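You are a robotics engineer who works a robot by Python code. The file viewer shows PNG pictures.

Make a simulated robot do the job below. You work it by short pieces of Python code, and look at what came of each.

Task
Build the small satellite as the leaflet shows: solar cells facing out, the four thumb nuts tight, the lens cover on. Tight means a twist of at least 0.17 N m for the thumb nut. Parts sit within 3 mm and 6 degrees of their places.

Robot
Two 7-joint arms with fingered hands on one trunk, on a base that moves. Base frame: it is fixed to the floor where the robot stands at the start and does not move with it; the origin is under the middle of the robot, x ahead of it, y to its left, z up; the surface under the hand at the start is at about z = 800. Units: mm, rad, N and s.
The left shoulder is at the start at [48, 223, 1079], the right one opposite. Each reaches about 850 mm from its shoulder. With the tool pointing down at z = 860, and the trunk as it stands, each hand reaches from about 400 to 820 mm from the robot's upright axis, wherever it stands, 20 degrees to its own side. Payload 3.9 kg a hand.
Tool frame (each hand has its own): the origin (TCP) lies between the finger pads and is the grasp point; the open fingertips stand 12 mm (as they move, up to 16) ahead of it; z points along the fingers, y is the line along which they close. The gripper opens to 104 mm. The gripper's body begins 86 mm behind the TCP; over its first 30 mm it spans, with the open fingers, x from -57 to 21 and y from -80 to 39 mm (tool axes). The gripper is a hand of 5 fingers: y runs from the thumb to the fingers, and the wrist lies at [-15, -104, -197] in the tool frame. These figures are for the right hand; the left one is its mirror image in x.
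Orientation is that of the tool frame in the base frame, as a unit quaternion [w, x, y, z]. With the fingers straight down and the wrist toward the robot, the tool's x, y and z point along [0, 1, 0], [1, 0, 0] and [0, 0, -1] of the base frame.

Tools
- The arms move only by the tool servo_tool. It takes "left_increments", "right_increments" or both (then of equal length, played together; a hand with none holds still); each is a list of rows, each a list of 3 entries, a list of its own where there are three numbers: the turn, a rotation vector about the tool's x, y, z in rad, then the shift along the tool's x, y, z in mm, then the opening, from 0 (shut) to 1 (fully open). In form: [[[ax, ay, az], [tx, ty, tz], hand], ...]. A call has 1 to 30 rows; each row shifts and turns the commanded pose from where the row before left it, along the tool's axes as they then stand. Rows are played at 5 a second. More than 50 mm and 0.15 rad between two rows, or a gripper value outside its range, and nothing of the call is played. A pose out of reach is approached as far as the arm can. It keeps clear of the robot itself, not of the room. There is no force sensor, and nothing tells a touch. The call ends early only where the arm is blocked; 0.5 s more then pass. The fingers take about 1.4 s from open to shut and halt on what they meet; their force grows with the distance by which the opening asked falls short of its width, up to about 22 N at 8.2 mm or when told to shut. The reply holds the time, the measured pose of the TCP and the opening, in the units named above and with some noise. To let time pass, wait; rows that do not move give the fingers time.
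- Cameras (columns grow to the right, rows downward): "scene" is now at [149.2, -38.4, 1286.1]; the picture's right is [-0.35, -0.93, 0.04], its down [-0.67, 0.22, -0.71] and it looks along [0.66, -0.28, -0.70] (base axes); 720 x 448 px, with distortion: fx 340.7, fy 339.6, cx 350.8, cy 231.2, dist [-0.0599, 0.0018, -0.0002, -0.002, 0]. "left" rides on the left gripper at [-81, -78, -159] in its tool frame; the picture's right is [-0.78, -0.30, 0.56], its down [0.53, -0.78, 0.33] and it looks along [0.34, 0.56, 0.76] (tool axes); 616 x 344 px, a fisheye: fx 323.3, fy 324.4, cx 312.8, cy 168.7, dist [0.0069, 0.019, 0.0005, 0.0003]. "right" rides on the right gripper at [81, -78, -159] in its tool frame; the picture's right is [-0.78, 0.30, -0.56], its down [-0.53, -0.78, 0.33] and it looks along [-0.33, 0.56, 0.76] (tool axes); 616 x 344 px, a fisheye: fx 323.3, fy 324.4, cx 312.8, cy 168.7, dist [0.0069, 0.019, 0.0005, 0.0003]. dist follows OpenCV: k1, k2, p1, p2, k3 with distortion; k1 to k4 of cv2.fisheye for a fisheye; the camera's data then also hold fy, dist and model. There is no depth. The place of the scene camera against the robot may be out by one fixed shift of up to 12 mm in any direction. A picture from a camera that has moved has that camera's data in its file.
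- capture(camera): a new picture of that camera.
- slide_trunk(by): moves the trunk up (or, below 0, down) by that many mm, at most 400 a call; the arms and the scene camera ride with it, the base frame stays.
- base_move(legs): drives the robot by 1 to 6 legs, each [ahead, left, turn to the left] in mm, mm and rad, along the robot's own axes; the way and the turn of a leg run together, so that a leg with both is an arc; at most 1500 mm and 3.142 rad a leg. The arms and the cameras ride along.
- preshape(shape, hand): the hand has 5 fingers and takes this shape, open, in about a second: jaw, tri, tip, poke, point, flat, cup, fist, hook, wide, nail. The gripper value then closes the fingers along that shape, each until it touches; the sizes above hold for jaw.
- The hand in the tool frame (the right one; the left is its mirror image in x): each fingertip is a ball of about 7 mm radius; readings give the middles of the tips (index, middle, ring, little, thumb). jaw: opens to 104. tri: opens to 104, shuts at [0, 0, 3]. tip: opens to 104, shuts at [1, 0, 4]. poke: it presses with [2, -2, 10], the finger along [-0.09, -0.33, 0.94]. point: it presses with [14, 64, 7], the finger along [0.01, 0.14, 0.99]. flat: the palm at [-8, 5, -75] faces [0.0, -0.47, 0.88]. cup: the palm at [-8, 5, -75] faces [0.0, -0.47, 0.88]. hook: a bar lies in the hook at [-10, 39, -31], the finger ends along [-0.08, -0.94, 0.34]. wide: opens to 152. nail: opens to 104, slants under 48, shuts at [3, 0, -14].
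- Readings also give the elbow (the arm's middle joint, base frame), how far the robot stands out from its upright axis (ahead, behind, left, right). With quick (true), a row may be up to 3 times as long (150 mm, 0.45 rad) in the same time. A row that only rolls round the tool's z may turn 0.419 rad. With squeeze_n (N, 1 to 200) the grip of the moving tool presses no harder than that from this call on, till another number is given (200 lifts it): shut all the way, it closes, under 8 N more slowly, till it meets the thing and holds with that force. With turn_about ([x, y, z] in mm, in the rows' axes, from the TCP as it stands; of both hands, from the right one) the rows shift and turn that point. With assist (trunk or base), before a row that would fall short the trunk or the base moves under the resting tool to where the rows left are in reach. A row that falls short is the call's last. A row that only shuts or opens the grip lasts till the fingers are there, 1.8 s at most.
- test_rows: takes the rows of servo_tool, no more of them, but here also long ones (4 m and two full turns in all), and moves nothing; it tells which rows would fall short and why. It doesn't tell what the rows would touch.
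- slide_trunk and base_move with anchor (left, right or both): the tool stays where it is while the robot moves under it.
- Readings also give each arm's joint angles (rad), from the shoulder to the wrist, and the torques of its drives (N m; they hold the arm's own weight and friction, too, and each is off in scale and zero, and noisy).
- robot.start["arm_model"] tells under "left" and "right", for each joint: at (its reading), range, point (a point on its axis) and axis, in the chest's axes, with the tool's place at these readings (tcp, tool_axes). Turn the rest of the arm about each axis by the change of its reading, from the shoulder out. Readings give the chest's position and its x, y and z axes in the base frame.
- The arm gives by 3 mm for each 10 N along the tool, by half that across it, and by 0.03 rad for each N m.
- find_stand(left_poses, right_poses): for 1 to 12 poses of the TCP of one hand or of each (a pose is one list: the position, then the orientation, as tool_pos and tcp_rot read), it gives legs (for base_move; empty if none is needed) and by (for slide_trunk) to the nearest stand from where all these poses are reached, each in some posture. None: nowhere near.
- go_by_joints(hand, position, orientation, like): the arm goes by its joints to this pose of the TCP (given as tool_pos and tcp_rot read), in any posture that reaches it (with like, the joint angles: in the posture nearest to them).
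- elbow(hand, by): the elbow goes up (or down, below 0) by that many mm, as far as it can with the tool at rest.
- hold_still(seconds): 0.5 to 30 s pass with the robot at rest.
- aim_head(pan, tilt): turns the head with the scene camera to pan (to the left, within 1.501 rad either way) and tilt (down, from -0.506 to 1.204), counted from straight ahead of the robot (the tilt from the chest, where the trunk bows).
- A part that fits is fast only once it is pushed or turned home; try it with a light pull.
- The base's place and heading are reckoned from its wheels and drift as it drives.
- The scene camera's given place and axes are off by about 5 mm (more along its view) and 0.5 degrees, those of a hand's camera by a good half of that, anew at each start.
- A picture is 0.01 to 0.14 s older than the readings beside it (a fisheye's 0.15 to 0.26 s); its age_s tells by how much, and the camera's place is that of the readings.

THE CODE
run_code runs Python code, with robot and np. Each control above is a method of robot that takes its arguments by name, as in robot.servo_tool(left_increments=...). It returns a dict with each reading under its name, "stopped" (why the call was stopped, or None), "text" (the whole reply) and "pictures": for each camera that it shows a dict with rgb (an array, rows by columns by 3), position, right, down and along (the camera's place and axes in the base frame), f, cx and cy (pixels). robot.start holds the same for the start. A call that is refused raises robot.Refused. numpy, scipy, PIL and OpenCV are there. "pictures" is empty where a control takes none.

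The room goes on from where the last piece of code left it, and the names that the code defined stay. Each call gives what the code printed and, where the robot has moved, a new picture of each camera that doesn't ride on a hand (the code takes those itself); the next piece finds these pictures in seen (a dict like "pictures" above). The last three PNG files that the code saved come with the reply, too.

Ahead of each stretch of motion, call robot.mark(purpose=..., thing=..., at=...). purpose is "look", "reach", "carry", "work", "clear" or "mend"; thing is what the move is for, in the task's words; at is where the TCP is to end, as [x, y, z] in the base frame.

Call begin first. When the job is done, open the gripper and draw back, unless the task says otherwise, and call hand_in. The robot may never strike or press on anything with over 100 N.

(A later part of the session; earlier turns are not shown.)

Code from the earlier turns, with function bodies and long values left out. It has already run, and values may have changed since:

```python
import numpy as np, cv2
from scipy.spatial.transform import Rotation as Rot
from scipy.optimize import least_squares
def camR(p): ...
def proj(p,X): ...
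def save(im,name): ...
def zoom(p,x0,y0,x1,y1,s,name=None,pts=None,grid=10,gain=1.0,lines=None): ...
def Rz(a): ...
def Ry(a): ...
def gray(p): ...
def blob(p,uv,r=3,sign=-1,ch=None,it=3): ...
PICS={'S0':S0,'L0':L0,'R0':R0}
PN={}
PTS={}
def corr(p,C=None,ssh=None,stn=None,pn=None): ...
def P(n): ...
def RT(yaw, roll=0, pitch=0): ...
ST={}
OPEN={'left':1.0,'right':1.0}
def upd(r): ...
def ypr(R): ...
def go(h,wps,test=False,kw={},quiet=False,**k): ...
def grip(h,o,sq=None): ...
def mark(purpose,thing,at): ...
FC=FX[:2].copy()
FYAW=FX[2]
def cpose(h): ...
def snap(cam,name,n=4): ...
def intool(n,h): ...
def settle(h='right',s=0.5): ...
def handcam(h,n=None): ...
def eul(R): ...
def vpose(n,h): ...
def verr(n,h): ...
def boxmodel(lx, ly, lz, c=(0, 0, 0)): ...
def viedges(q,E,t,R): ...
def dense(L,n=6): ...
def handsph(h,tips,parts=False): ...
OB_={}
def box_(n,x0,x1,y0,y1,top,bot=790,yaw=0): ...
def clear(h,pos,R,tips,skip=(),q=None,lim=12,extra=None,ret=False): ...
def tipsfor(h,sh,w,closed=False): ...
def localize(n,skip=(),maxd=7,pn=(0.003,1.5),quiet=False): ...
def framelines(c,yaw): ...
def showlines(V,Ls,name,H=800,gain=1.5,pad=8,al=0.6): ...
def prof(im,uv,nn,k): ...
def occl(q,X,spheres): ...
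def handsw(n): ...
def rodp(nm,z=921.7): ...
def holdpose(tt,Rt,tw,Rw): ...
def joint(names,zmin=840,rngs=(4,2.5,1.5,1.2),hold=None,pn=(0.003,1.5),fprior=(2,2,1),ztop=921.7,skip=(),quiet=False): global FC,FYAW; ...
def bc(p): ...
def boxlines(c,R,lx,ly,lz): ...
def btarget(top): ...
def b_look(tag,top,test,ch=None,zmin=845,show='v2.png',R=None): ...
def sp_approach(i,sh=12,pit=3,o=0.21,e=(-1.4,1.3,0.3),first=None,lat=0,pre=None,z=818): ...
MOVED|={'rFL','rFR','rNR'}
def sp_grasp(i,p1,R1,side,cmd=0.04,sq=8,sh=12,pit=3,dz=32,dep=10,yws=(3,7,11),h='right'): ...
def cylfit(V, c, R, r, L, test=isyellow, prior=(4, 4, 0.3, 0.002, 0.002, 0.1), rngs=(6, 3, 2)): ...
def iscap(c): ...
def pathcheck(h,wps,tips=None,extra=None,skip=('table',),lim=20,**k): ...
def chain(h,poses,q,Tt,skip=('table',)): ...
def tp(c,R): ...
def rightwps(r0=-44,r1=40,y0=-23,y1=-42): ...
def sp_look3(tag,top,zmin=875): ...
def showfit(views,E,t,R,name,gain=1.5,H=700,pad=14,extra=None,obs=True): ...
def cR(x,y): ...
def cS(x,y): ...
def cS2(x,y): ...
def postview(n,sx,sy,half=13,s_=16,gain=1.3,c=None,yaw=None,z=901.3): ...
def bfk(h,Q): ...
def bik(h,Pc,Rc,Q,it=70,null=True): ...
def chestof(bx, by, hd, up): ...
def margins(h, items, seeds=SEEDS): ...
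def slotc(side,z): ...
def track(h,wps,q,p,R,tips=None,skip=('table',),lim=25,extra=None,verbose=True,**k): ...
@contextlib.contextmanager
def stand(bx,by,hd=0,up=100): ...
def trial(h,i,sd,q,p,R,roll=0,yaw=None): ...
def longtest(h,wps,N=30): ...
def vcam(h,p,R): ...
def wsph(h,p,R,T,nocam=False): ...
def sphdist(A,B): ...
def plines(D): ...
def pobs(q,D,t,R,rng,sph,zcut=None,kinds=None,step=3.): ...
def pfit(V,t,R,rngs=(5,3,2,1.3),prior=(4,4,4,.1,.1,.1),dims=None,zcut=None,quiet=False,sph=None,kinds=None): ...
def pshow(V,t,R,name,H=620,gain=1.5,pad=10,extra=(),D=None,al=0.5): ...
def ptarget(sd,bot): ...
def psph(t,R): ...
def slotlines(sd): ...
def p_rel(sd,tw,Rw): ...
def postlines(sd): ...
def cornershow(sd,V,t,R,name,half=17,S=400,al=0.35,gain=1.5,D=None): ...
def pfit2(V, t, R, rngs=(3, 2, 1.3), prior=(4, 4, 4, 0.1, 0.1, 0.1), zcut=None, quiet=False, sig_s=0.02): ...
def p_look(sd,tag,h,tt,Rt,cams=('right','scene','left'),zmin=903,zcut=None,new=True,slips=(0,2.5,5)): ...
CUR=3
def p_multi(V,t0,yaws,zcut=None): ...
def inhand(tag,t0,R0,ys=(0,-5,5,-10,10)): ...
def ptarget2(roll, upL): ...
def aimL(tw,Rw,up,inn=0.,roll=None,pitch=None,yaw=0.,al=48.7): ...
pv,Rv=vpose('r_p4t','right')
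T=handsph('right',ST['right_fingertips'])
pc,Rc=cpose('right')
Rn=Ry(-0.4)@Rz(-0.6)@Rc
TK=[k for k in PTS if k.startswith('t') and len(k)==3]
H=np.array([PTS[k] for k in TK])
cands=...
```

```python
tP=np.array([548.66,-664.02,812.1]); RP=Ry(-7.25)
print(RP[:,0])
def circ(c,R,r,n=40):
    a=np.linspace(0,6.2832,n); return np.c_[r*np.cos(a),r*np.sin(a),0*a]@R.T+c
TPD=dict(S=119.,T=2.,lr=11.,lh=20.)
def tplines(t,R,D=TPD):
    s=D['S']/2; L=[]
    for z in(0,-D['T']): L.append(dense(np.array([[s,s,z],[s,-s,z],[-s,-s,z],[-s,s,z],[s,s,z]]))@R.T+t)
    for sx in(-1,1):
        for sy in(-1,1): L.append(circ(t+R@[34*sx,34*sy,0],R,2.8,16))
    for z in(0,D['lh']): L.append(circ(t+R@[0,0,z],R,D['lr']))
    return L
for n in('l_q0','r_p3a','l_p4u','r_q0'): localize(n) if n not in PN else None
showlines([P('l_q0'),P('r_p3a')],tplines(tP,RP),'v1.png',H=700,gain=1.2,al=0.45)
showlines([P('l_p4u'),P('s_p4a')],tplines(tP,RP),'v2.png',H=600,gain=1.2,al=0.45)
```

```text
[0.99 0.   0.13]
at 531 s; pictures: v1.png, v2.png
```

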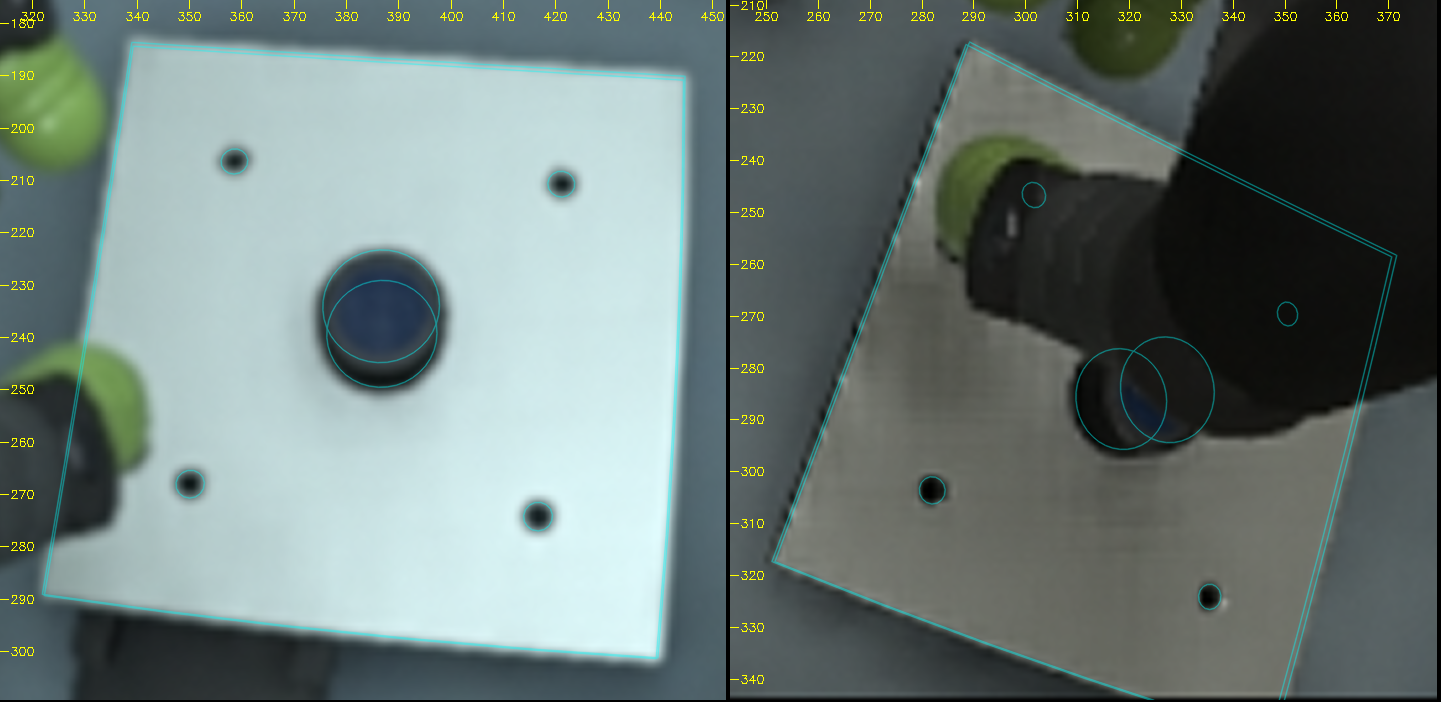

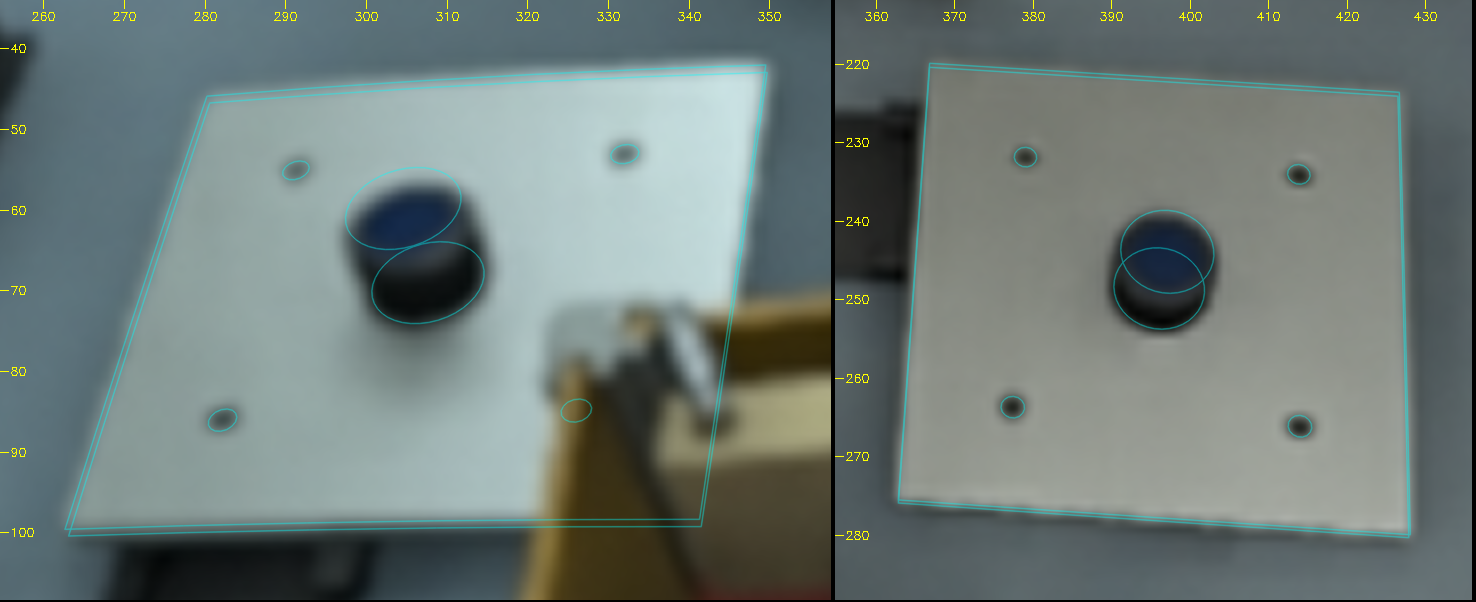

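```python
TPD=dict(S=120.,T=3.,lr=12.2,lh=14.5)
def dk(V,L,name,c,half=22,H=420,gain=1.8):
    ims=[]
    for q in V:
        uv=proj(q,c); hp=half*q['f']/np.linalg.norm(c-q['position']); b=(uv[0]-hp,uv[1]-hp,uv[0]+hp,uv[1]+hp); sc=H/(2*hp)
        c0=zoom(q,*b,sc,gain=gain,grid=5); c1=zoom(q,*b,sc,gain=gain,grid=5,lines=[proj(q,l) for l in L]); ims.append(cv2.resize((0.6*c0+0.4*c1),(H,H)))
    if name: save(np.hstack(ims),name)
    return np.hstack(ims)
dk([P('l_q0'),P('r_p3a'),P('l_p4u'),P('r_q0')],tplines(tP,RP,TPD),'v1.png',tP+[0,0,7]);
```

```text
at 531 s; pictures: v1.png
```

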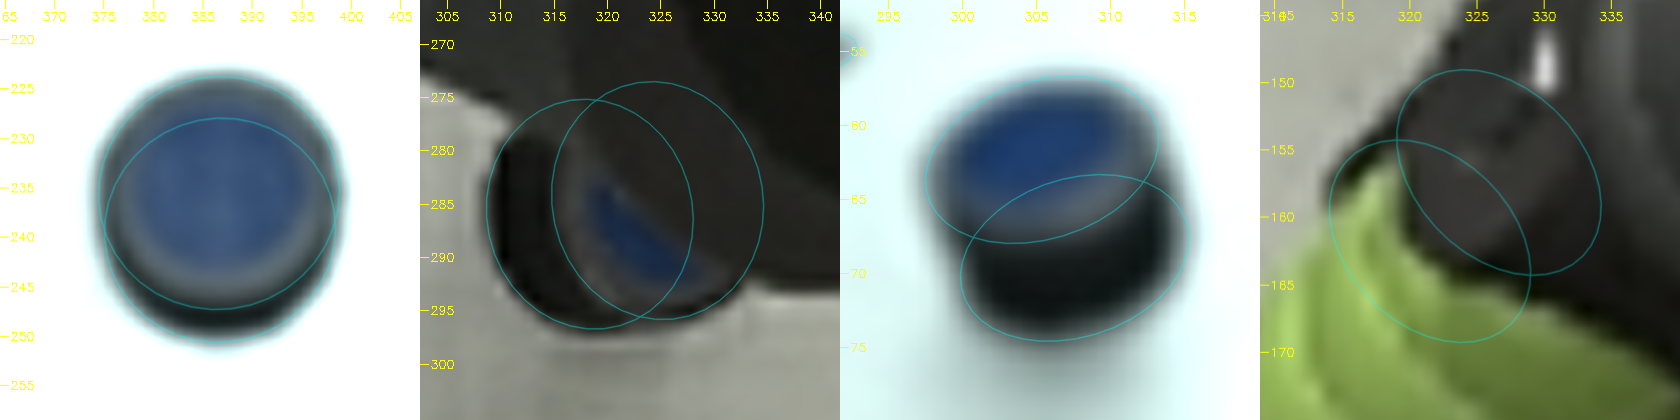

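```python
import linecache,re
ks=sorted([k for k in linecache.cache if k.startswith('code')],key=lambda k:int(re.sub(r'\D','',k)))
print(len(ks))
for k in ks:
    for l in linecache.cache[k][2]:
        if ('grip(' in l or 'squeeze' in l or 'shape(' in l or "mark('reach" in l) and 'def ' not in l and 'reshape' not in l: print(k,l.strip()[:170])
```

```text
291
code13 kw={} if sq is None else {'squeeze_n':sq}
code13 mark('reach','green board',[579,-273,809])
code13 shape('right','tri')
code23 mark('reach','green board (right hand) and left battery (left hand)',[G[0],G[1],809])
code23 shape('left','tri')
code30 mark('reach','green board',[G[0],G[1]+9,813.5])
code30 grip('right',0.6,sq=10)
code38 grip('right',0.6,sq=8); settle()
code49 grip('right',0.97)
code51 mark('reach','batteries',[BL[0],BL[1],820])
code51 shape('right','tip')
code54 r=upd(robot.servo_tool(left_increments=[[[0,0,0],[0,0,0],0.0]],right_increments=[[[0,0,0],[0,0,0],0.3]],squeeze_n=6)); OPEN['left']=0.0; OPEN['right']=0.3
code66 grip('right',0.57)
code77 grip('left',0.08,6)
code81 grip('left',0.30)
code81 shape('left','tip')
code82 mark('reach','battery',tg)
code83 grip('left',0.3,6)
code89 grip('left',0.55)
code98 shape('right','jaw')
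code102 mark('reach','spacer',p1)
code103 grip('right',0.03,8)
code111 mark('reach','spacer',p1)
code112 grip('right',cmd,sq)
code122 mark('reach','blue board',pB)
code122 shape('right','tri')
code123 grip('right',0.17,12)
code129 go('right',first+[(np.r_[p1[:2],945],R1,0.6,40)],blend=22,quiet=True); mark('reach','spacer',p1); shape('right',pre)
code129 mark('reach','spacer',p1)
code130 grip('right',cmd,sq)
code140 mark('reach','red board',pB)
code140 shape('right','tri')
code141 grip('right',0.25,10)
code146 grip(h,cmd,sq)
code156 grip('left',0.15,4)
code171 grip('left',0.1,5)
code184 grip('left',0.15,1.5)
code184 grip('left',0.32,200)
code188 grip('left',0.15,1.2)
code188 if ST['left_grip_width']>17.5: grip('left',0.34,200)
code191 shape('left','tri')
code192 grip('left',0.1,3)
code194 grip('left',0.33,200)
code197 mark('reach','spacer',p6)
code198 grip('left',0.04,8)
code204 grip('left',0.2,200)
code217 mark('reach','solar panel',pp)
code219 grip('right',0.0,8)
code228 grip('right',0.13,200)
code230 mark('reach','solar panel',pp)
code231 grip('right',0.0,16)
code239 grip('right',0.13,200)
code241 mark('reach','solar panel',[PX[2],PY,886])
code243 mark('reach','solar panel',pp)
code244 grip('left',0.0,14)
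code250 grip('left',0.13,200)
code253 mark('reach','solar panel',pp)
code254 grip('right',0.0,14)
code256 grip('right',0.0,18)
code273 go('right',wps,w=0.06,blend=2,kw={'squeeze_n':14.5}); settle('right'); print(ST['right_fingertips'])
at 531 s; pictures: none, as the robot has not moved
```

```python
box_('panN',slotc('N',0)[0]-1.5,slotc('N',0)[0]+1.5,FC[1]-49,FC[1]+49,900)
OB_['lens']=('c',547.5,-664,12,790,827)
Rg=RP@RT(90); nP=RP[:,2]
pg=tP+nP*(8.6+3.8)-Rg@[0,1.0,0]   # TCP at the grasp
pre=pg+nP*38-[0,2,0]
pc,Rc=cpose('right')
wps=[(pc+[0,0,45],Rc,0.13,18),(np.array([420,-560,975.]),RT(35),0.25,40),(np.array([520,-650,930.]),RT(80),0.38,40),(pre,Rg,0.38,30)]
o=OPEN['right']; OPEN['right']=0.13
pathcheck('right',wps,tips=tipsfor('right','tri',20),skip=('table','panN'),lim=15,w=0.14); longtest('right',wps); OPEN['right']=o; print(pg,pre)
```

```text
17 rows; margin 0.01 err 0.3 end elbow [  380. -1023.  1118.] q [ 1.38  0.65 -1.64  1.72  1.63 -0.77 -0.65] {'spR': (12.2, 'middletip', [364.0, -504.0, 907.0]), 'spL': (12.7, 'indextip', [364.0, -504.0, 907.0]), 'rodNR': (13.3, 'ring', [364.0, -504.0, 907.0])}
every row is in reach
right fingertips at the last pose, as now bent (base frame): [[534.0, -661.0, 858.0], [553.0, -661.0, 860.0], [560.0, -670.0, 931.0], [571.0, -672.0, 937.0], [544.0, -674.0, 861.0]]
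[ 547.1  -665.02  824.4 ] [ 542.3  -667.02  862.1 ]
at 531 s; pictures: scene
```

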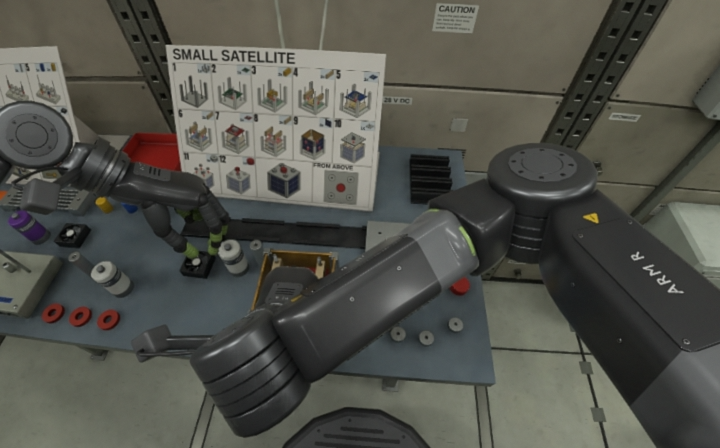

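```python
mark('clear','fourth solar panel',pc+[0,0,45])
grip('right',0.13,200)
snap('left','l_p4v')
mark('reach','top plate (by its lens)',pg)
wps=[(pc+[0,0,48],Rc,0.13,18),(np.array([415,-545,975.]),RT(42),0.25,40),(np.array([520,-650,930.]),RT(82),0.38,40),(pre,Rg,0.38,30)]
go('right',wps,w=0.14,blend=25); settle('right')
for c in('right','left','scene'): snap(c,c[0]+'_t0')
joint(['r_t0','l_t0','s_t0'],zmin=903); verr('r_t0','right')
showlines([P('l_t0'),P('s_t0')],framelines(FC,FYAW),'v1.png',H=600,al=0.3)
save(zoom(P('r_t0'),0,0,616,344,2.4,gain=1.4,lines=[proj(P('r_t0'),l) for l in tplines(tP,RP,TPD)]),'v2.png')
```

```text
right t 532.8 pos [ 363.5  -507.24  901.6 ] ypr [ 1.57  0.92 -3.9 ] w 13.8 meas-cmd [-0.51 -3.52 -0.2 ] [-0.21  0.16  0.16] stopped None q [1.37, -0.162, -1.763, 2.068, 0.691, -1.957, 2.126]
[[8.6, 13.6, 3.7], [-9.0, 13.4, 3.7], [-25.5, -7.4, -56.6], [-36.6, -8.2, -63.0], [0.1, -15.3, 2.6]]
right t 537.3 pos [ 544.21 -669.54  863.  ] ypr [90.14 -7.34  0.35] w 38.7 meas-cmd [ 1.91 -2.52  0.9 ] [-0.35 -0.09  0.1 ] stopped None q [1.384, 0.649, -1.648, 1.724, 1.616, -0.775, -0.637]
right t 537.8 pos [ 544.21 -669.64  862.9 ] ypr [90.14 -7.34  0.35] w 38.7 meas-cmd [ 1.91 -2.62  0.8 ] [-0.35 -0.09  0.1 ] stopped None q [1.384, 0.649, -1.648, 1.724, 1.616, -0.777, -0.635]
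frame [ 416.94 -503.3     0.91] [('r_t0', 30, 7, [0.5, -3.5, -0.1, -0.2, 1.7, 0.6]), ('l_t0', 80, 5, [2.5, 5.1, 1.1, 0.9, -2.2, -0.3]), ('s_t0', 117, 10, [-1.5, -0.7, -1.4, 0.4, -0.1, -0.2])]
vision [ 542.92 -669.18  864.24] [89.99 -7.63  0.24] vis-cmd [ 0.62 -2.16  2.14] [-0.23 -0.38 -0.04]
at 538 s; pictures: scene, v1.png, v2.png
```

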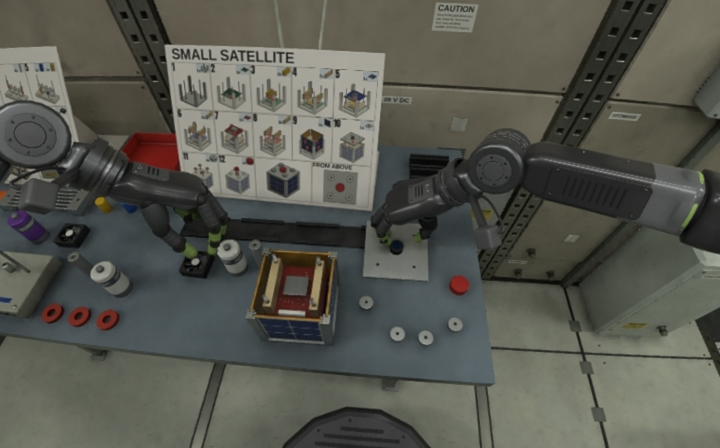

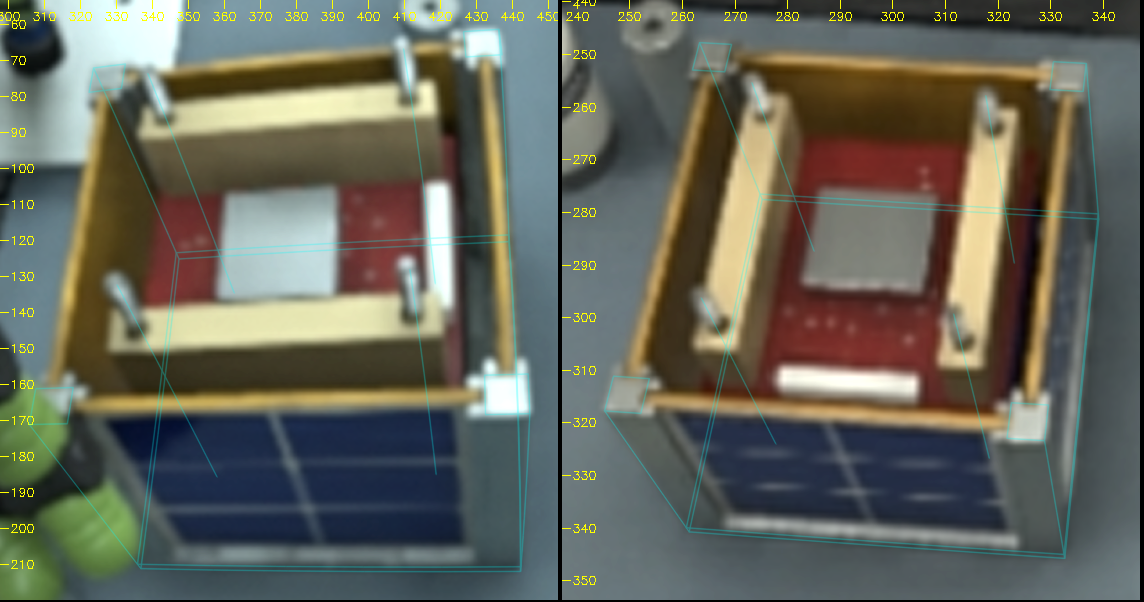

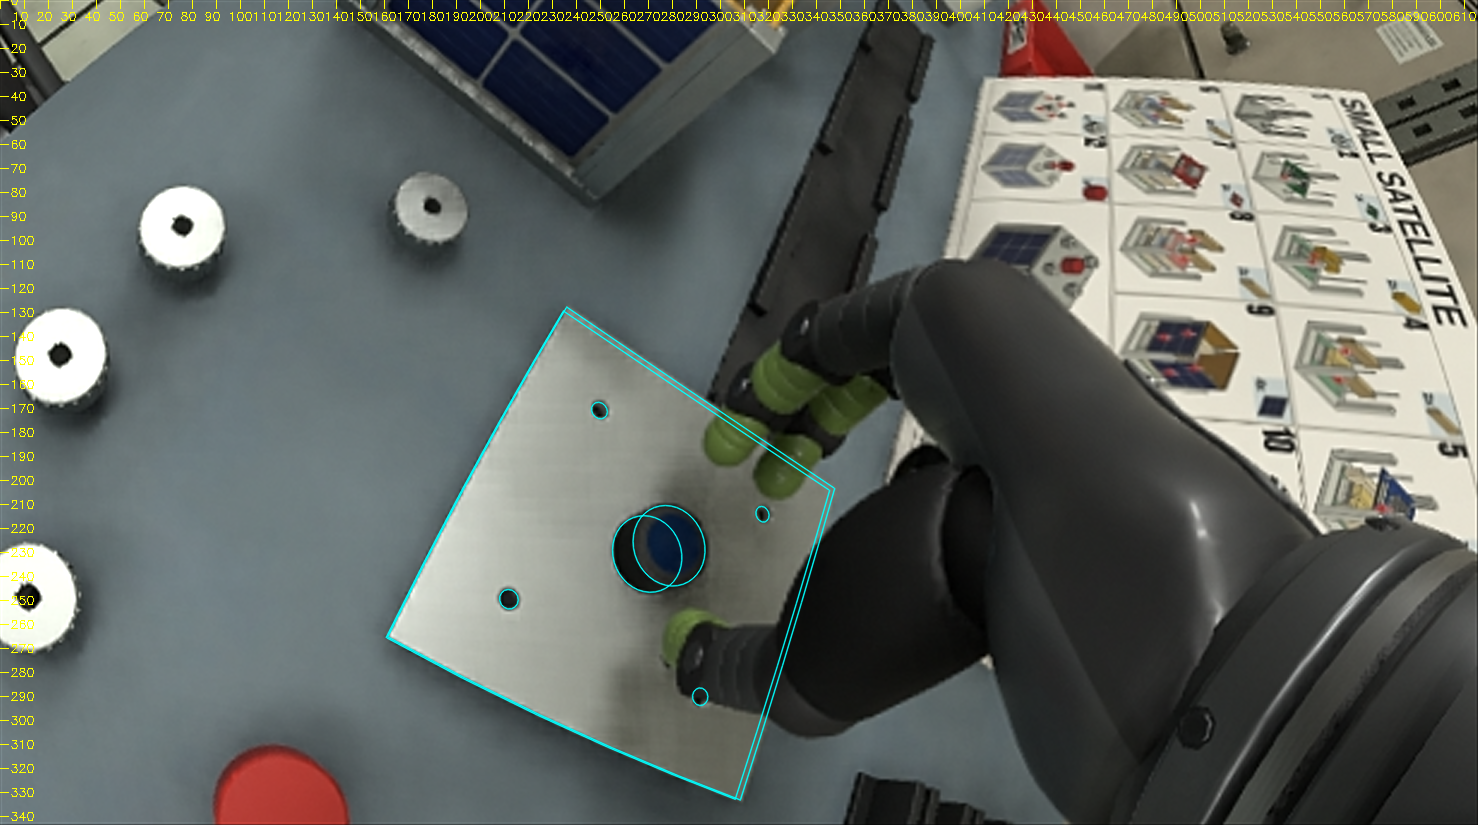

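```python
e=np.array([0.9,-2.3,1.5])
go('right',[(pg-e-nP*0.3,Rg,0.36,10)]); settle('right')
snap('right','r_t1'); snap('scene','s_t1'); localize('r_t1'); localize('s_t1'); verr('r_t1','right')
pv,Rv=vpose('r_t1','right'); print('lens base in tool',Rv.T@(tP-pv),ST['right_fingertips'])
save(zoom(P('r_t1'),180,110,420,330,4,gain=1.5,lines=[proj(P('r_t1'),l) for l in tplines(tP,RP,TPD)]),'v2.png')
```

```text
right t 539.3 pos [ 545.11 -665.24  824.8 ] ypr [90.14 -7.34  0.35] w 38.2 meas-cmd [-1.13 -2.52  2.2 ] [-0.35 -0.09  0.1 ] stopped None q [1.309, 0.611, -1.66, 1.651, 1.588, -0.728, -0.682]
right t 539.8 pos [ 545.11 -665.34  824.9 ] ypr [90.14 -7.34  0.35] w 37.7 meas-cmd [-1.13 -2.62  2.3 ] [-0.35 -0.09  0.1 ] stopped None q [1.309, 0.611, -1.66, 1.651, 1.587, -0.728, -0.682]
r_t1 loc 4 med 0.26 [-0.28 -1.35 -0.52  0.27  0.84 -0.74] bad {'tFL'}
s_t1 loc 10 med 0.11 [-1.17 -0.81 -1.46  0.4  -0.36 -0.08] bad set()
vision [ 546.37 -664.33  824.45] [90.08 -7.4   0.21] vis-cmd [ 0.14 -1.61  1.85] [-0.21 -0.15  0.05]
lens base in tool [-0.68  0.35 12.54] [[9.1, 26.2, 4.2], [-8.6, 26.5, 3.8], [-25.8, -6.7, -56.2], [-36.1, -7.6, -62.0], [-0.1, -26.8, 3.3]]
at 540 s; pictures: scene, v2.png
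```

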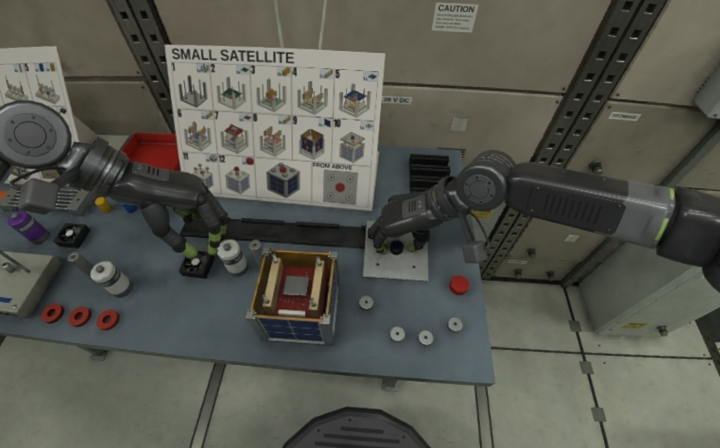

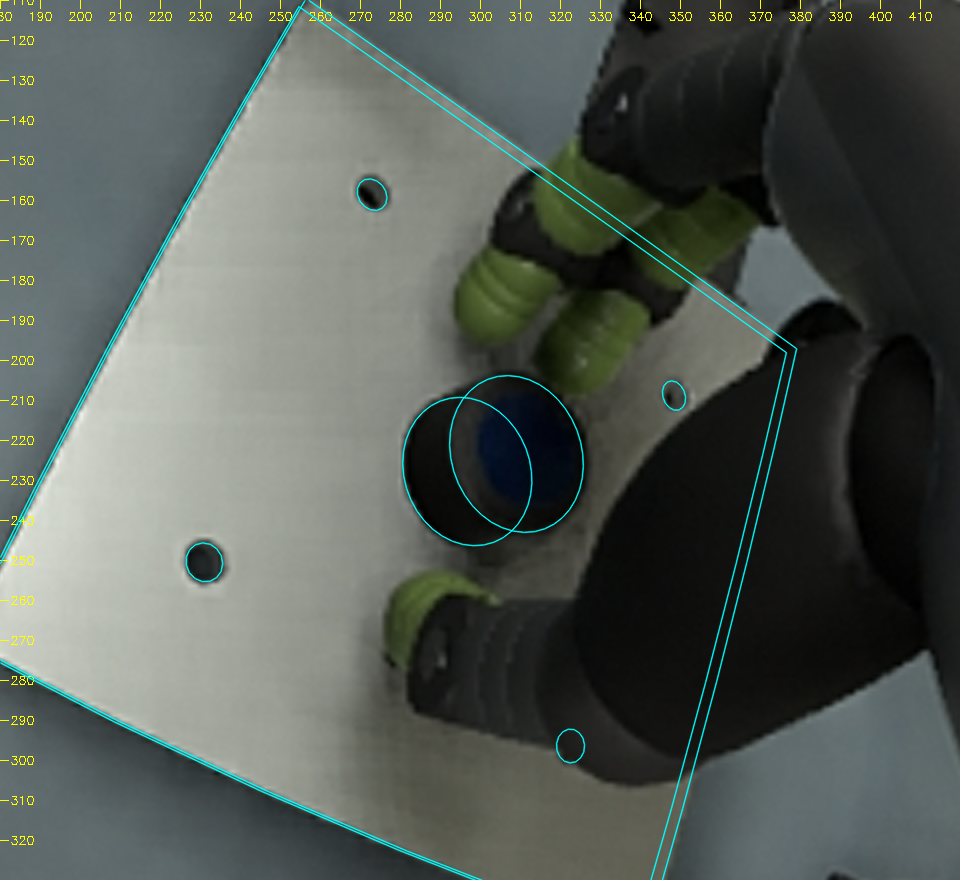

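```python
grip('right',0.1,10); settle('right',0.5); print(ST['right_fingertips'])
MOVED|=set(TK)
MT=[np.array([34*sx,34*sy,0.]) for sx,sy in((1,1),(1,-1),(-1,1),(-1,-1))]
ETP=boxmodel(120,120,3)
def tp_inhand(tag,t0,R0,show=None):
    snap('right',tag); q=intool(tag,'right'); q=dict(handcam('right'),rgb=PICS[tag]['rgb'],name='x')
    S,N=handsph('right',ST['right_fingertips']); S=S[N!='cam']; t,R=t0,R0
    for it,rng in enumerate((5,2.5,1.5)):
        ms=[];us=[]
        for m in MT:
            X=R@m+t
            if occl(q,X[None],S)[0]: continue
            uv=proj(q,X); bb=blob(q,uv,max(2.5,3*1.4*q['f']/np.linalg.norm(X-q['position'])),-1)
            if bb is not None and np.hypot(*(bb-uv))<6: ms.append(m); us.append(bb)
        t,R=tpfit([q],t,R,[S],[(q,ms,us)] if ms else None,(rng,))
    print(ST['t'],'in tool',t,eul(R),'holes',len(ms),tpfit.info)
    if show: save(zoom(q,150,90,420,344,3.5,gain=1.5,lines=[proj(q,l) for l in tplines(t,R,TPD)]),show)
    return t,R
def tpobs(q,t,R,rng,sp):
    im=q['rgb'].astype(np.float32); O=[]; H,W=im.shape[:2]
    for p0,p1,n1,n2,a,b in viedges(q,ETP,t,R):
        L=np.linalg.norm(p1-p0)
        if L<10 or min(a,b)>0: continue
        s=np.arange(3,L-2,3.)/L; M=p0+s[:,None]*(p1-p0); X=M@R.T+t; uv=proj(q,X)
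        d=proj(q,X+R@(p1-p0)/L*0.5)-uv; d/=np.linalg.norm(d,axis=1,keepdims=True); nn=np.stack([-d[:,1],d[:,0]],1)
        ok=(uv[:,0]>5)&(uv[:,0]<W-6)&(uv[:,1]>5)&(uv[:,1]<H-6)&~occl(q,X,sp); k=np.arange(-rng-2,rng+2.01,.25); g=prof(im,uv,nn,k)
        for i in np.where(ok)[0]:
            j=np.where(np.abs(k)<=rng,g[i],0).argmax()
            if g[i,j]<8 or g[i,j]<max(g[i,j-1],g[i,j+1]): continue
            w=np.clip(g[i,j-3:j+4]-.6*g[i,j],0,None); O.append((M[i],uv[i]+(w*k[j-3:j+4]).sum()/w.sum()*nn[i],nn[i]))
    return O
def tpfit(V,t,R,SP,pts,rngs,prior=(3,3,3,.05,.05,.05)):
    t0=np.array(t,float); R0=R; x=np.zeros(6); prior=np.array(prior,float)
    def cur(x): return t0+x[:3],Rot.from_rotvec(x[3:]).as_matrix()@R0
    for rng in rngs:
        t,R=cur(x); OB=[]
        for q,sp in zip(V,SP):
            o=tpobs(q,t,R,rng if q['model']=='fisheye' else max(1.2,rng*.6),sp)
            if o: OB.append((q,*[np.array(z) for z in zip(*o)]))
        def f(x):
            t,R=cur(x); r=[((proj(q,M@R.T+t)-U)*N).sum(1)/0.5 for q,M,U,N in OB]
            if pts: r+=[((proj(q,np.array(M)@R.T+t)-np.array(U))/0.15).ravel() for q,M,U in pts]
            return np.concatenate(r+[x/prior*3])
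        s=least_squares(f,x,loss='soft_l1' if rng>2.5 else 'cauchy',f_scale=1.5,x_scale=[1,1,1,.01,.01,.01]); x=s.x
    t,R=cur(x); tpfit.info=([len(o[1]) for o in OB],round(float(np.median(np.abs(s.fun))*0.5),2),[np.round(proj(q,np.array(M)@R.T+t)-U,1).tolist() for q,M,U in pts or []]); return t,R
a,b=tp_inhand('r_t2',Rv.T@(tP-pv),Rv.T@RP)
mark('carry','top plate',np.r_[FC,917.])
pc,Rc=cpose('right'); go('right',[(pc+[-1.5,0,16],Rc,None,6)]); settle('right',0.5); print(ST['right_fingertips'])
a,b=tp_inhand('r_t3',a,b,'v1.png')
```

```text
right t 541.1 pos [ 546.81 -665.64  824.5 ] ypr [90.03 -7.45  0.35] w 21.1 meas-cmd [ 0.57 -2.92  1.9 ] [-0.34 -0.2  -0.02] stopped None q [1.309, 0.609, -1.658, 1.648, 1.588, -0.728, -0.686]
[[8.3, 16.5, 4.9], [-8.3, 17.0, 5.1], [-24.0, -6.6, -60.6], [-35.4, -8.6, -66.5], [0.3, -18.2, 2.8]]
right t 541.6 pos [ 546.41 -665.74  824.5 ] ypr [90.03 -7.45  0.35] w 20.8 meas-cmd [ 0.17 -3.02  1.9 ] [-0.34 -0.2  -0.02] stopped None q [1.309, 0.609, -1.66, 1.648, 1.588, -0.728, -0.684]
[[8.3, 15.2, 3.9], [-8.3, 17.0, 5.1], [-25.4, -6.2, -63.4], [-36.5, -6.4, -68.7], [0.3, -18.2, 2.8]]
541.6 in tool [-1.14 -1.23 12.2 ] [  -0.37   -0.33 -179.75] holes 3 ([102], 0.12, [[[2.1, -0.3], [1.5, 0.3], [1.2, -0.1]]])
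right t 543.1 pos [ 546.21 -665.34  840.1 ] ypr [90.02 -7.34  0.23] w 19.1 meas-cmd [ 1.47 -2.62  1.5 ] [-0.23 -0.09 -0.01] stopped None q [1.333, 0.623, -1.646, 1.681, 1.59, -0.752, -0.658]
right t 543.6 pos [ 546.31 -665.34  839.9 ] ypr [90.02 -7.34  0.23] w 19.5 meas-cmd [ 1.57 -2.62  1.3 ] [-0.23 -0.09 -0.01] stopped None q [1.333, 0.623, -1.648, 1.681, 1.59, -0.752, -0.658]
[[8.6, 14.5, 2.6], [-8.6, 17.9, 4.1], [-24.9, -4.1, -65.5], [-36.6, -4.2, -70.2], [0.3, -18.2, 2.8]]
543.6 in tool [-0.62 -0.75 13.87] [  -1.67   -0.38 -176.98] holes 4 ([92], 0.14, [[[0.1, -0.3], [0.0, -0.3], [1.3, 0.3], [1.8, -0.1]]])
at 544 s; pictures: scene, v1.png
```

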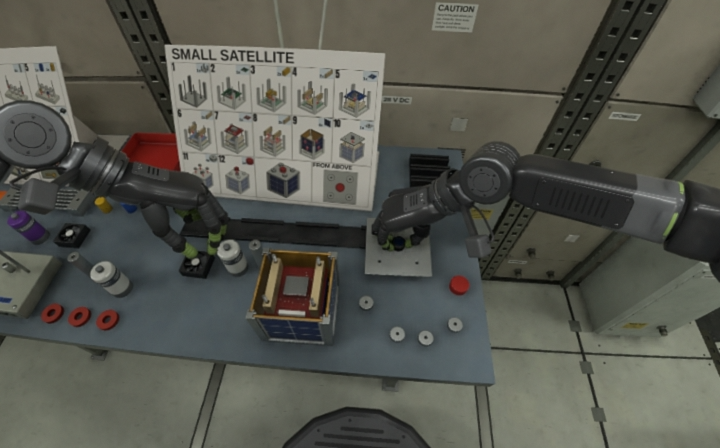

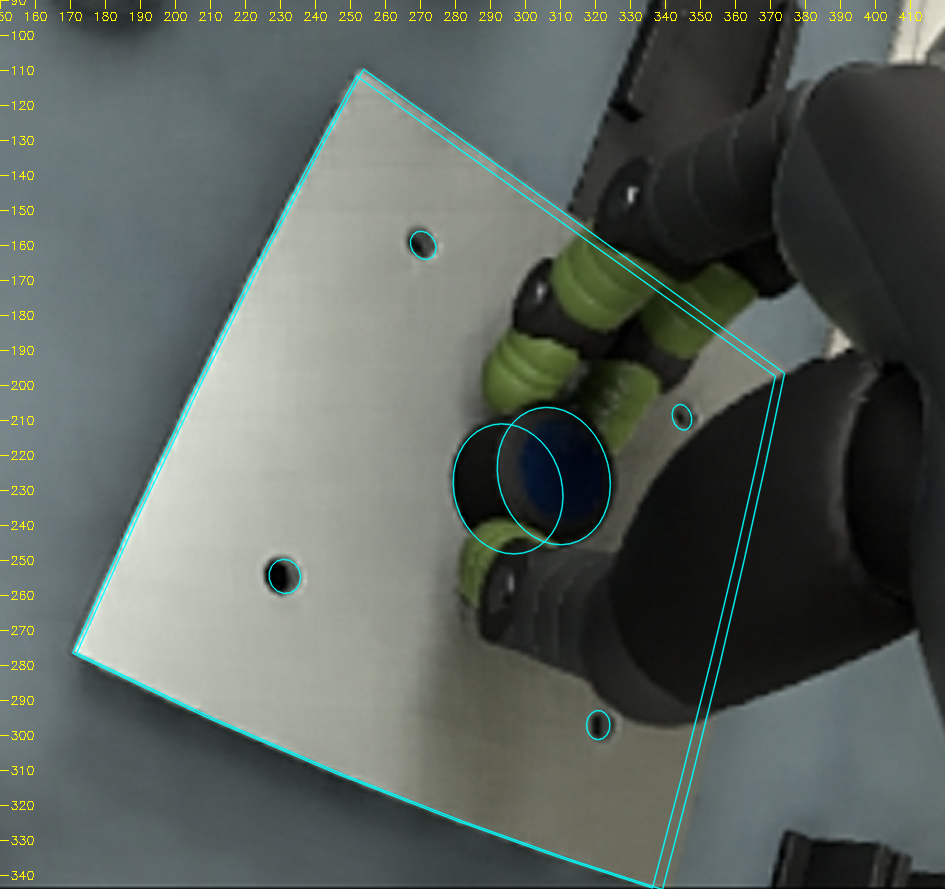

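```python
def tp_inhand(tag,t0,R0,show=None,n=2):
    snap('right',tag,n); q=dict(handcam('right'),rgb=PICS[tag]['rgb'],name='x')
    S,N=handsph('right',ST['right_fingertips']); S=S[N!='cam']
    t,R=tpfit([q],t0,R0,[S],None,(6,3,2,1.3))
    print(ST['t'],'in tool',t,eul(R),tpfit.info,ST['right_fingertips'][:2],ST['right_fingertips'][4],ST['right_grip_width'])
    if show: save(zoom(q,150,90,420,344,3.5,gain=1.5,lines=[proj(q,l) for l in tplines(t,R,TPD)]),show)
    return t,R
a,b=tp_inhand('r_tmp',a,b)
for k in range(2):
    upd(robot.hold_still(seconds=0.6)); a,b=tp_inhand('r_tmp',a,b)
```

```text
543.6 in tool [-0.6  -0.82 12.84] [  -1.63   -0.04 -178.02] ([93], 0.12, []) [[8.6, 14.5, 2.6], [-8.6, 17.9, 4.1]] [0.3, -18.2, 2.8] 19.5
544.2 in tool [-0.61 -0.84 12.82] [  -1.61   -0.02 -178.04] ([93], 0.11, []) [[8.6, 14.5, 2.6], [-8.6, 17.9, 4.1]] [0.3, -18.2, 2.8] 19.5
544.8 in tool [-0.6  -0.84 12.73] [  -1.62   -0.01 -178.12] ([93], 0.12, []) [[8.6, 14.5, 2.6], [-8.6, 17.9, 4.1]] [0.3, -18.2, 2.8] 19.5
at 545 s; pictures: scene
```

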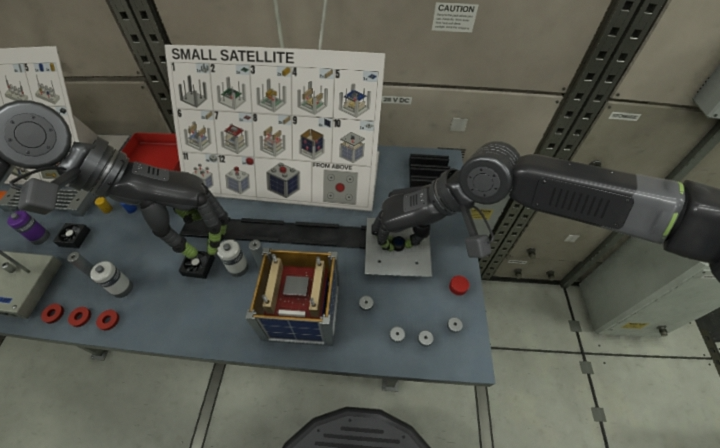

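```python
ttp,Rtp=a,b
OB_.pop('topplate'); OB_.pop('lens')
p2,R2=holdpose(ttp,Rtp,np.r_[FC,921.7+3+6],Rz(FYAW)); p2=p2-[0,2.0,-0.7]; print(p2,ypr(R2))
pc,Rc=cpose('right')
wps=[(np.array([535,-650,950.]),R2,None,22),(p2+[10,-12,14],R2,None,26),(p2,R2,None,10)]
g=np.meshgrid(np.linspace(-57,57,14),np.linspace(-57,57,14)); PLS=np.c_[g[0].ravel(),g[1].ravel(),np.full(196,-1.5)]
ex=np.c_[PLS@Rtp.T+ttp,np.full(196,3.)]
pathcheck('right',wps,extra=ex,lim=15,blend=45)
go('right',wps,blend=45); settle('right',0.6)
ttp,Rtp=tp_inhand('r_tmp',ttp,Rtp)
def tp_look(tag,cams=('right','left','scene'),zmin=903):
    ns=[c[0]+'_'+tag for c in cams]
    for c,n in zip(cams,ns): snap(c,n)
    pc,Rc=cpose('right'); t,R=pc+[0,2,-0.7]+Rc@ttp,Rc@Rtp; hold=np.c_[PLS@R.T+t,np.full(196,5.5)]
    joint(ns,zmin=zmin,hold=hold); verr(ns[0],'right'); pv,Rv=vpose(ns[0],'right'); V=[P(n) for n in ns]
    t,R=tpfit(V,pv+Rv@ttp,Rv@Rtp,[handsw(n) for n in ns],None,(3,2,1.3)); print('plate',t,eul(R),tpfit.info,'in tool',Rv.T@(t-pv),eul(Rv.T@R))
    for nm,m in zip(('FL','FR','NL','NR'),MT): print(nm,t+R@(m-[0,0,3])-rodp(nm),end=' ')
    print()
    L=tplines(t,R,TPD)+framelines(FC,FYAW)
    showlines(V[:2],L,'v1.png',H=760,al=0.35,gain=1.3)
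    if len(V)>2: showlines(V[2:],L,'v2.png',H=600,al=0.35)
    return t,R,V
tw,Rw,V=tp_look('t4')
```

```text
[ 415.93 -504.45  944.1 ] [89.29 -1.88 -0.04]
15 rows; margin 0.58 err 0.0 end elbow [ 436. -908. 1166.] q [ 1.57  0.27 -1.65  1.94  1.37 -0.86  0.16] {'rodFR': (5.3, 'held', [416.0, -504.0, 944.0]), 'rodNL': (5.6, 'held', [416.0, -504.0, 944.0]), 'rodFL': (5.6, 'held', [416.0, -504.0, 944.0]), 'rodNR': (5.3, 'held', [416.0, -504.0, 944.0])}
right t 548.3 pos [ 416.   -506.44  943.5 ] ypr [89.43 -1.95 -0.01] w 19.9 meas-cmd [ 0.07 -1.99 -0.6 ] [-0.03 -0.06  0.13] stopped None q [1.573, 0.265, -1.663, 1.937, 1.37, -0.848, 0.161]
right t 548.9 pos [ 416.   -506.54  943.4 ] ypr [89.43 -1.95 -0.12] w 19.9 meas-cmd [ 0.07 -2.09 -0.7 ] [ 0.09 -0.07  0.14] stopped None q [1.571, 0.265, -1.663, 1.937, 1.37, -0.848, 0.161]
548.9 in tool [-0.99 -0.78 12.81] [  -1.38    0.06 -178.28] ([101], 0.13, []) [[7.7, 15.4, 2.9], [-8.6, 17.9, 4.1]] [0.3, -18.2, 2.8] 19.9
frame [ 416.66 -503.28    1.  ] [('r_t4', 49, 2, [-8.8, 5.5, -9.7, -4.8, -0.8, 9.3]), ('l_t4', 22, 2, [2.8, 0.3, 1.3, -0.8, -2.8, -0.4]), ('s_t4', 48, 7, [-1.0, -0.2, -1.4, 0.7, -0.4, 0.1])]
vision [ 412.65 -509.08  952.06] [88.96 -1.67  0.38] vis-cmd [-3.28 -4.63  7.96] [-0.41  0.22 -0.35]
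plate [ 413.66 -510.22  940.25] [ 0.27 -1.73  1.39] ([101, 28, 65], 0.26, []) in tool [-0.68 -1.04 11.84] [  -1.36    1.32 -176.95]
FL [-2.64 -7.5  13.7 ] FR [-3.51 -7.47 15.75] NL [-2.63 -6.58 15.35] NR [-3.5  -6.56 17.41]
at 549 s; pictures: scene, v1.png, v2.png
```

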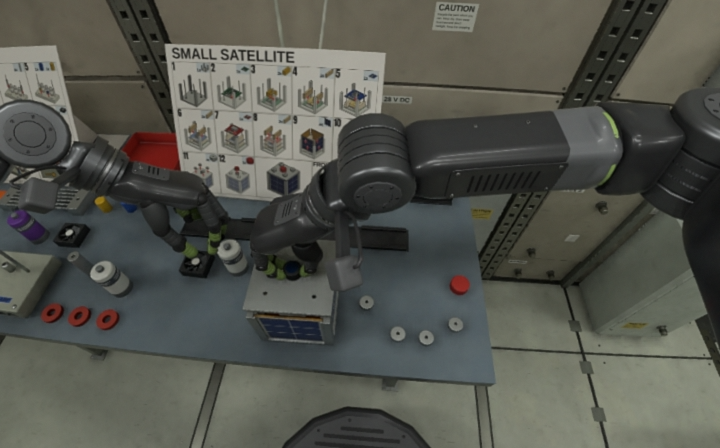

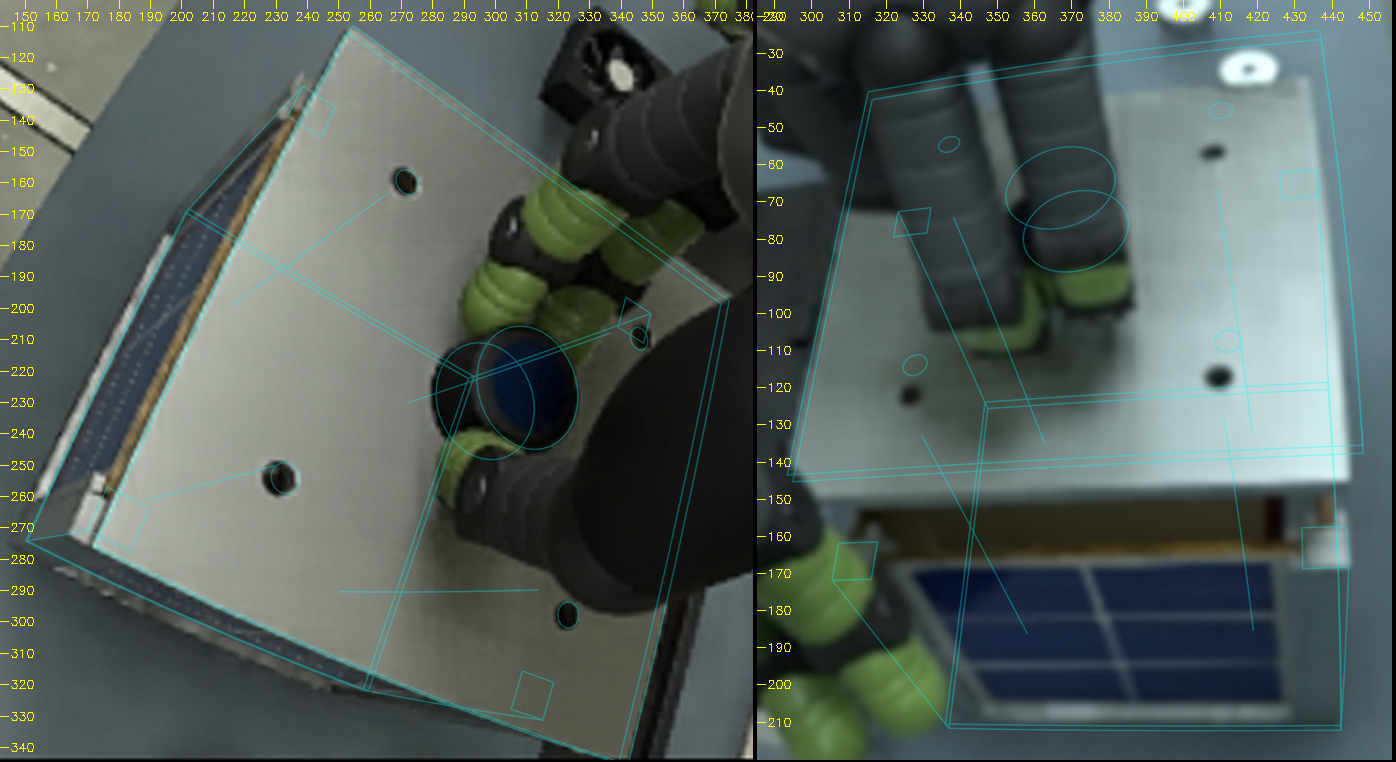

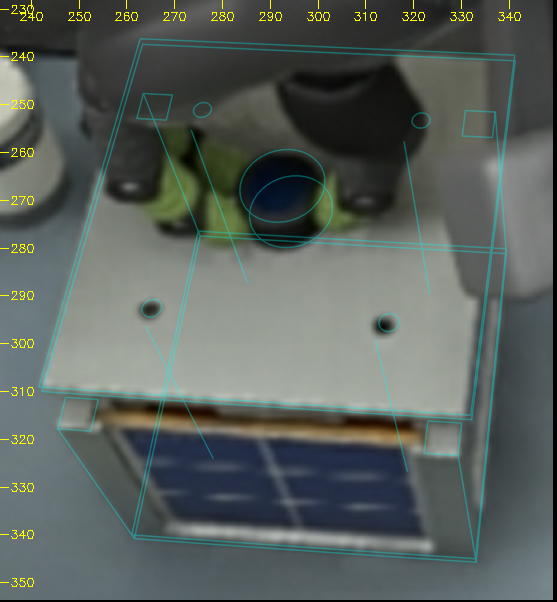

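```python
def reg(new,old,X,half=9,show=False):
    # camera of picture `new`, tied to picture `old` by patches around the static points X
    qo=P(old); go_=gray(qo); gn=gray(PICS[new]); A=[];U=[]
    for x in X:
        u=proj(qo,x)
        if not(half+6<u[0]<go_.shape[1]-half-7 and half+6<u[1]<go_.shape[0]-half-7): continue
        tp_=cv2.getRectSubPix(go_,(2*half+1,2*half+1),(float(u[0]),float(u[1]))); se=cv2.getRectSubPix(gn,(2*half+11,2*half+11),(float(u[0]),float(u[1])))
        f=4; tpu=cv2.resize(tp_,None,fx=f,fy=f,interpolation=cv2.INTER_CUBIC); seu=cv2.resize(se,None,fx=f,fy=f,interpolation=cv2.INTER_CUBIC)
        m=cv2.matchTemplate(seu,tpu,cv2.TM_CCOEFF_NORMED); j,i=np.unravel_index(m.argmax(),m.shape)
        if m.max()<0.9 or min(i,j)<1 or max(i,j)>m.shape[0]-2: continue
        di=0.5*(m[j,i-1]-m[j,i+1])/(m[j,i-1]-2*m[j,i]+m[j,i+1]); dj=0.5*(m[j-1,i]-m[j+1,i])/(m[j-1,i]-2*m[j,i]+m[j+1,i])
        A.append(x); U.append(u+np.array([i+di,j+dj])/f-5)
    A=np.array(A); U=np.array(U); d0=U-proj(qo,A)
    def cam(x):
        q=dict(qo); Rm=Rot.from_rotvec(x[:3]).as_matrix(); q['position']=qo['position']+x[3:]
        for k in('right','down','along'): q[k]=Rm@qo[k]
        return q
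    s=least_squares(lambda x:np.r_[((proj(cam(x),A)-U)/0.12).ravel(),x[:3]/0.002,x[3:]/0.7],np.zeros(6),loss='cauchy',f_scale=1.5,x_scale=[1e-3]*3+[1]*3); q=cam(s.x)
    # store as the picture's own correction
    def f2(x):
        c=corr(PICS[new],pn=x); return np.r_[c['position']-q['position'],(camR(c)-camR(q)).ravel()*300]
    PN[new]=least_squares(f2,np.zeros(6),x_scale=[1e-3]*3+[1]*3).x
    print(new,'patches',len(A),'shift',np.round(np.median(d0,0),2),'res %.2f'%np.median(np.hypot(*(proj(q,A)-U).T)),(np.round(d0,1).tolist() if show else ''))
def fw(v): return np.r_[FC,0]+Rz(FYAW)@np.array(v,float)
joint(['r_t0','l_t0','s_t0'],zmin=903)
XS_=[fw([-56,y,z]) for y in(-43,0,43) for z in(812,840,868)]+[fw([-59.6,s*59.6,800]) for s in(1,-1)]+[PTS[k] for k in('n1','n2','n3','n4','tube2','fan1')]+[np.array([490,-770,815.])]
XL_=[fw([x,56,z]) for x in(-43,0,43) for z in(812,840,868)]+[fw([s*59.6,59.6,800]) for s in(1,-1)]+[fw([-59.6,59.6,901])]+[PTS[k] for k in('n2','n3','n4')]+[np.array([490,-770,815.])]
reg('s_t4','s_t0',XS_,7,True); reg('l_t4','l_t0',XL_,9,True)
V=[P('l_t4'),P('s_t4')]
pc,Rc=cpose('right'); t,R=tpfit(V,pc+[0,2,-0.7]+Rc@ttp,Rc@Rtp,[handsw(q['name']) for q in V],None,(5,3,2,1.3),prior=(3,3,3,.01,.01,.01)); print(t,eul(R),tpfit.info)
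for nm,m in zip(('FL','FR','NL','NR'),MT): print(nm,t+R@(m-[0,0,3])-rodp(nm),end=' ')
showlines(V,tplines(t,R,TPD)+framelines(FC,FYAW),'v1.png',H=760,al=0.35,gain=1.3)
dk([P('l_t0'),P('s_t0')],[circ(rodp(n),np.eye(3),2.35) for n in('FL','FR','NL','NR')],'v2.png',np.r_[FC,921],half=50,H=800,gain=1.2);
```

```text
frame [ 416.91 -503.58    0.84] [('r_t0', 30, 4, [1.7, -1.6, -0.3, -0.0, 1.6, 0.1]), ('l_t0', 78, 3, [2.4, 3.2, 0.5, 0.5, -2.8, -0.8]), ('s_t0', 116, 8, [-0.9, -0.3, -1.6, 0.7, -0.6, -0.3])]
s_t4 patches 16 shift [ 0.54 -0.1 ] res 0.14 [[0.4, -0.1], [0.6, -0.1], [0.7, -0.0], [1.0, -0.1], [0.9, -0.1], [0.6, -0.2], [0.8, -0.1], [0.5, -0.0], [0.3, -0.3], [0.3, -0.2], [0.8, -0.1], [0.4, -0.2], [0.5, -0.1], [0.6, -0.3], [0.5, -0.1], [0.2, -0.4]]
l_t4 patches 13 shift [ 0.03 -0.13] res 0.11 [[-0.2, -0.2], [-0.0, -0.2], [-0.0, -0.0], [0.2, -0.1], [-0.0, -0.2], [0.0, -0.1], [0.1, -0.2], [0.0, -0.1], [0.3, -0.0], [-0.0, -0.5], [0.2, -0.4], [1.0, -0.1], [0.1, 0.1]]
[ 417.63 -507.79  932.06] [ 0.79  1.64 -0.11] ([116, 65], 0.2, [])
FL [ 0.75 -4.16  8.4 ] FR [ 0.7  -4.14  6.45] NL [ 0.75 -4.11  8.27] NR [ 0.69 -4.08  6.33]
at 549 s; pictures: v1.png, v2.png
```

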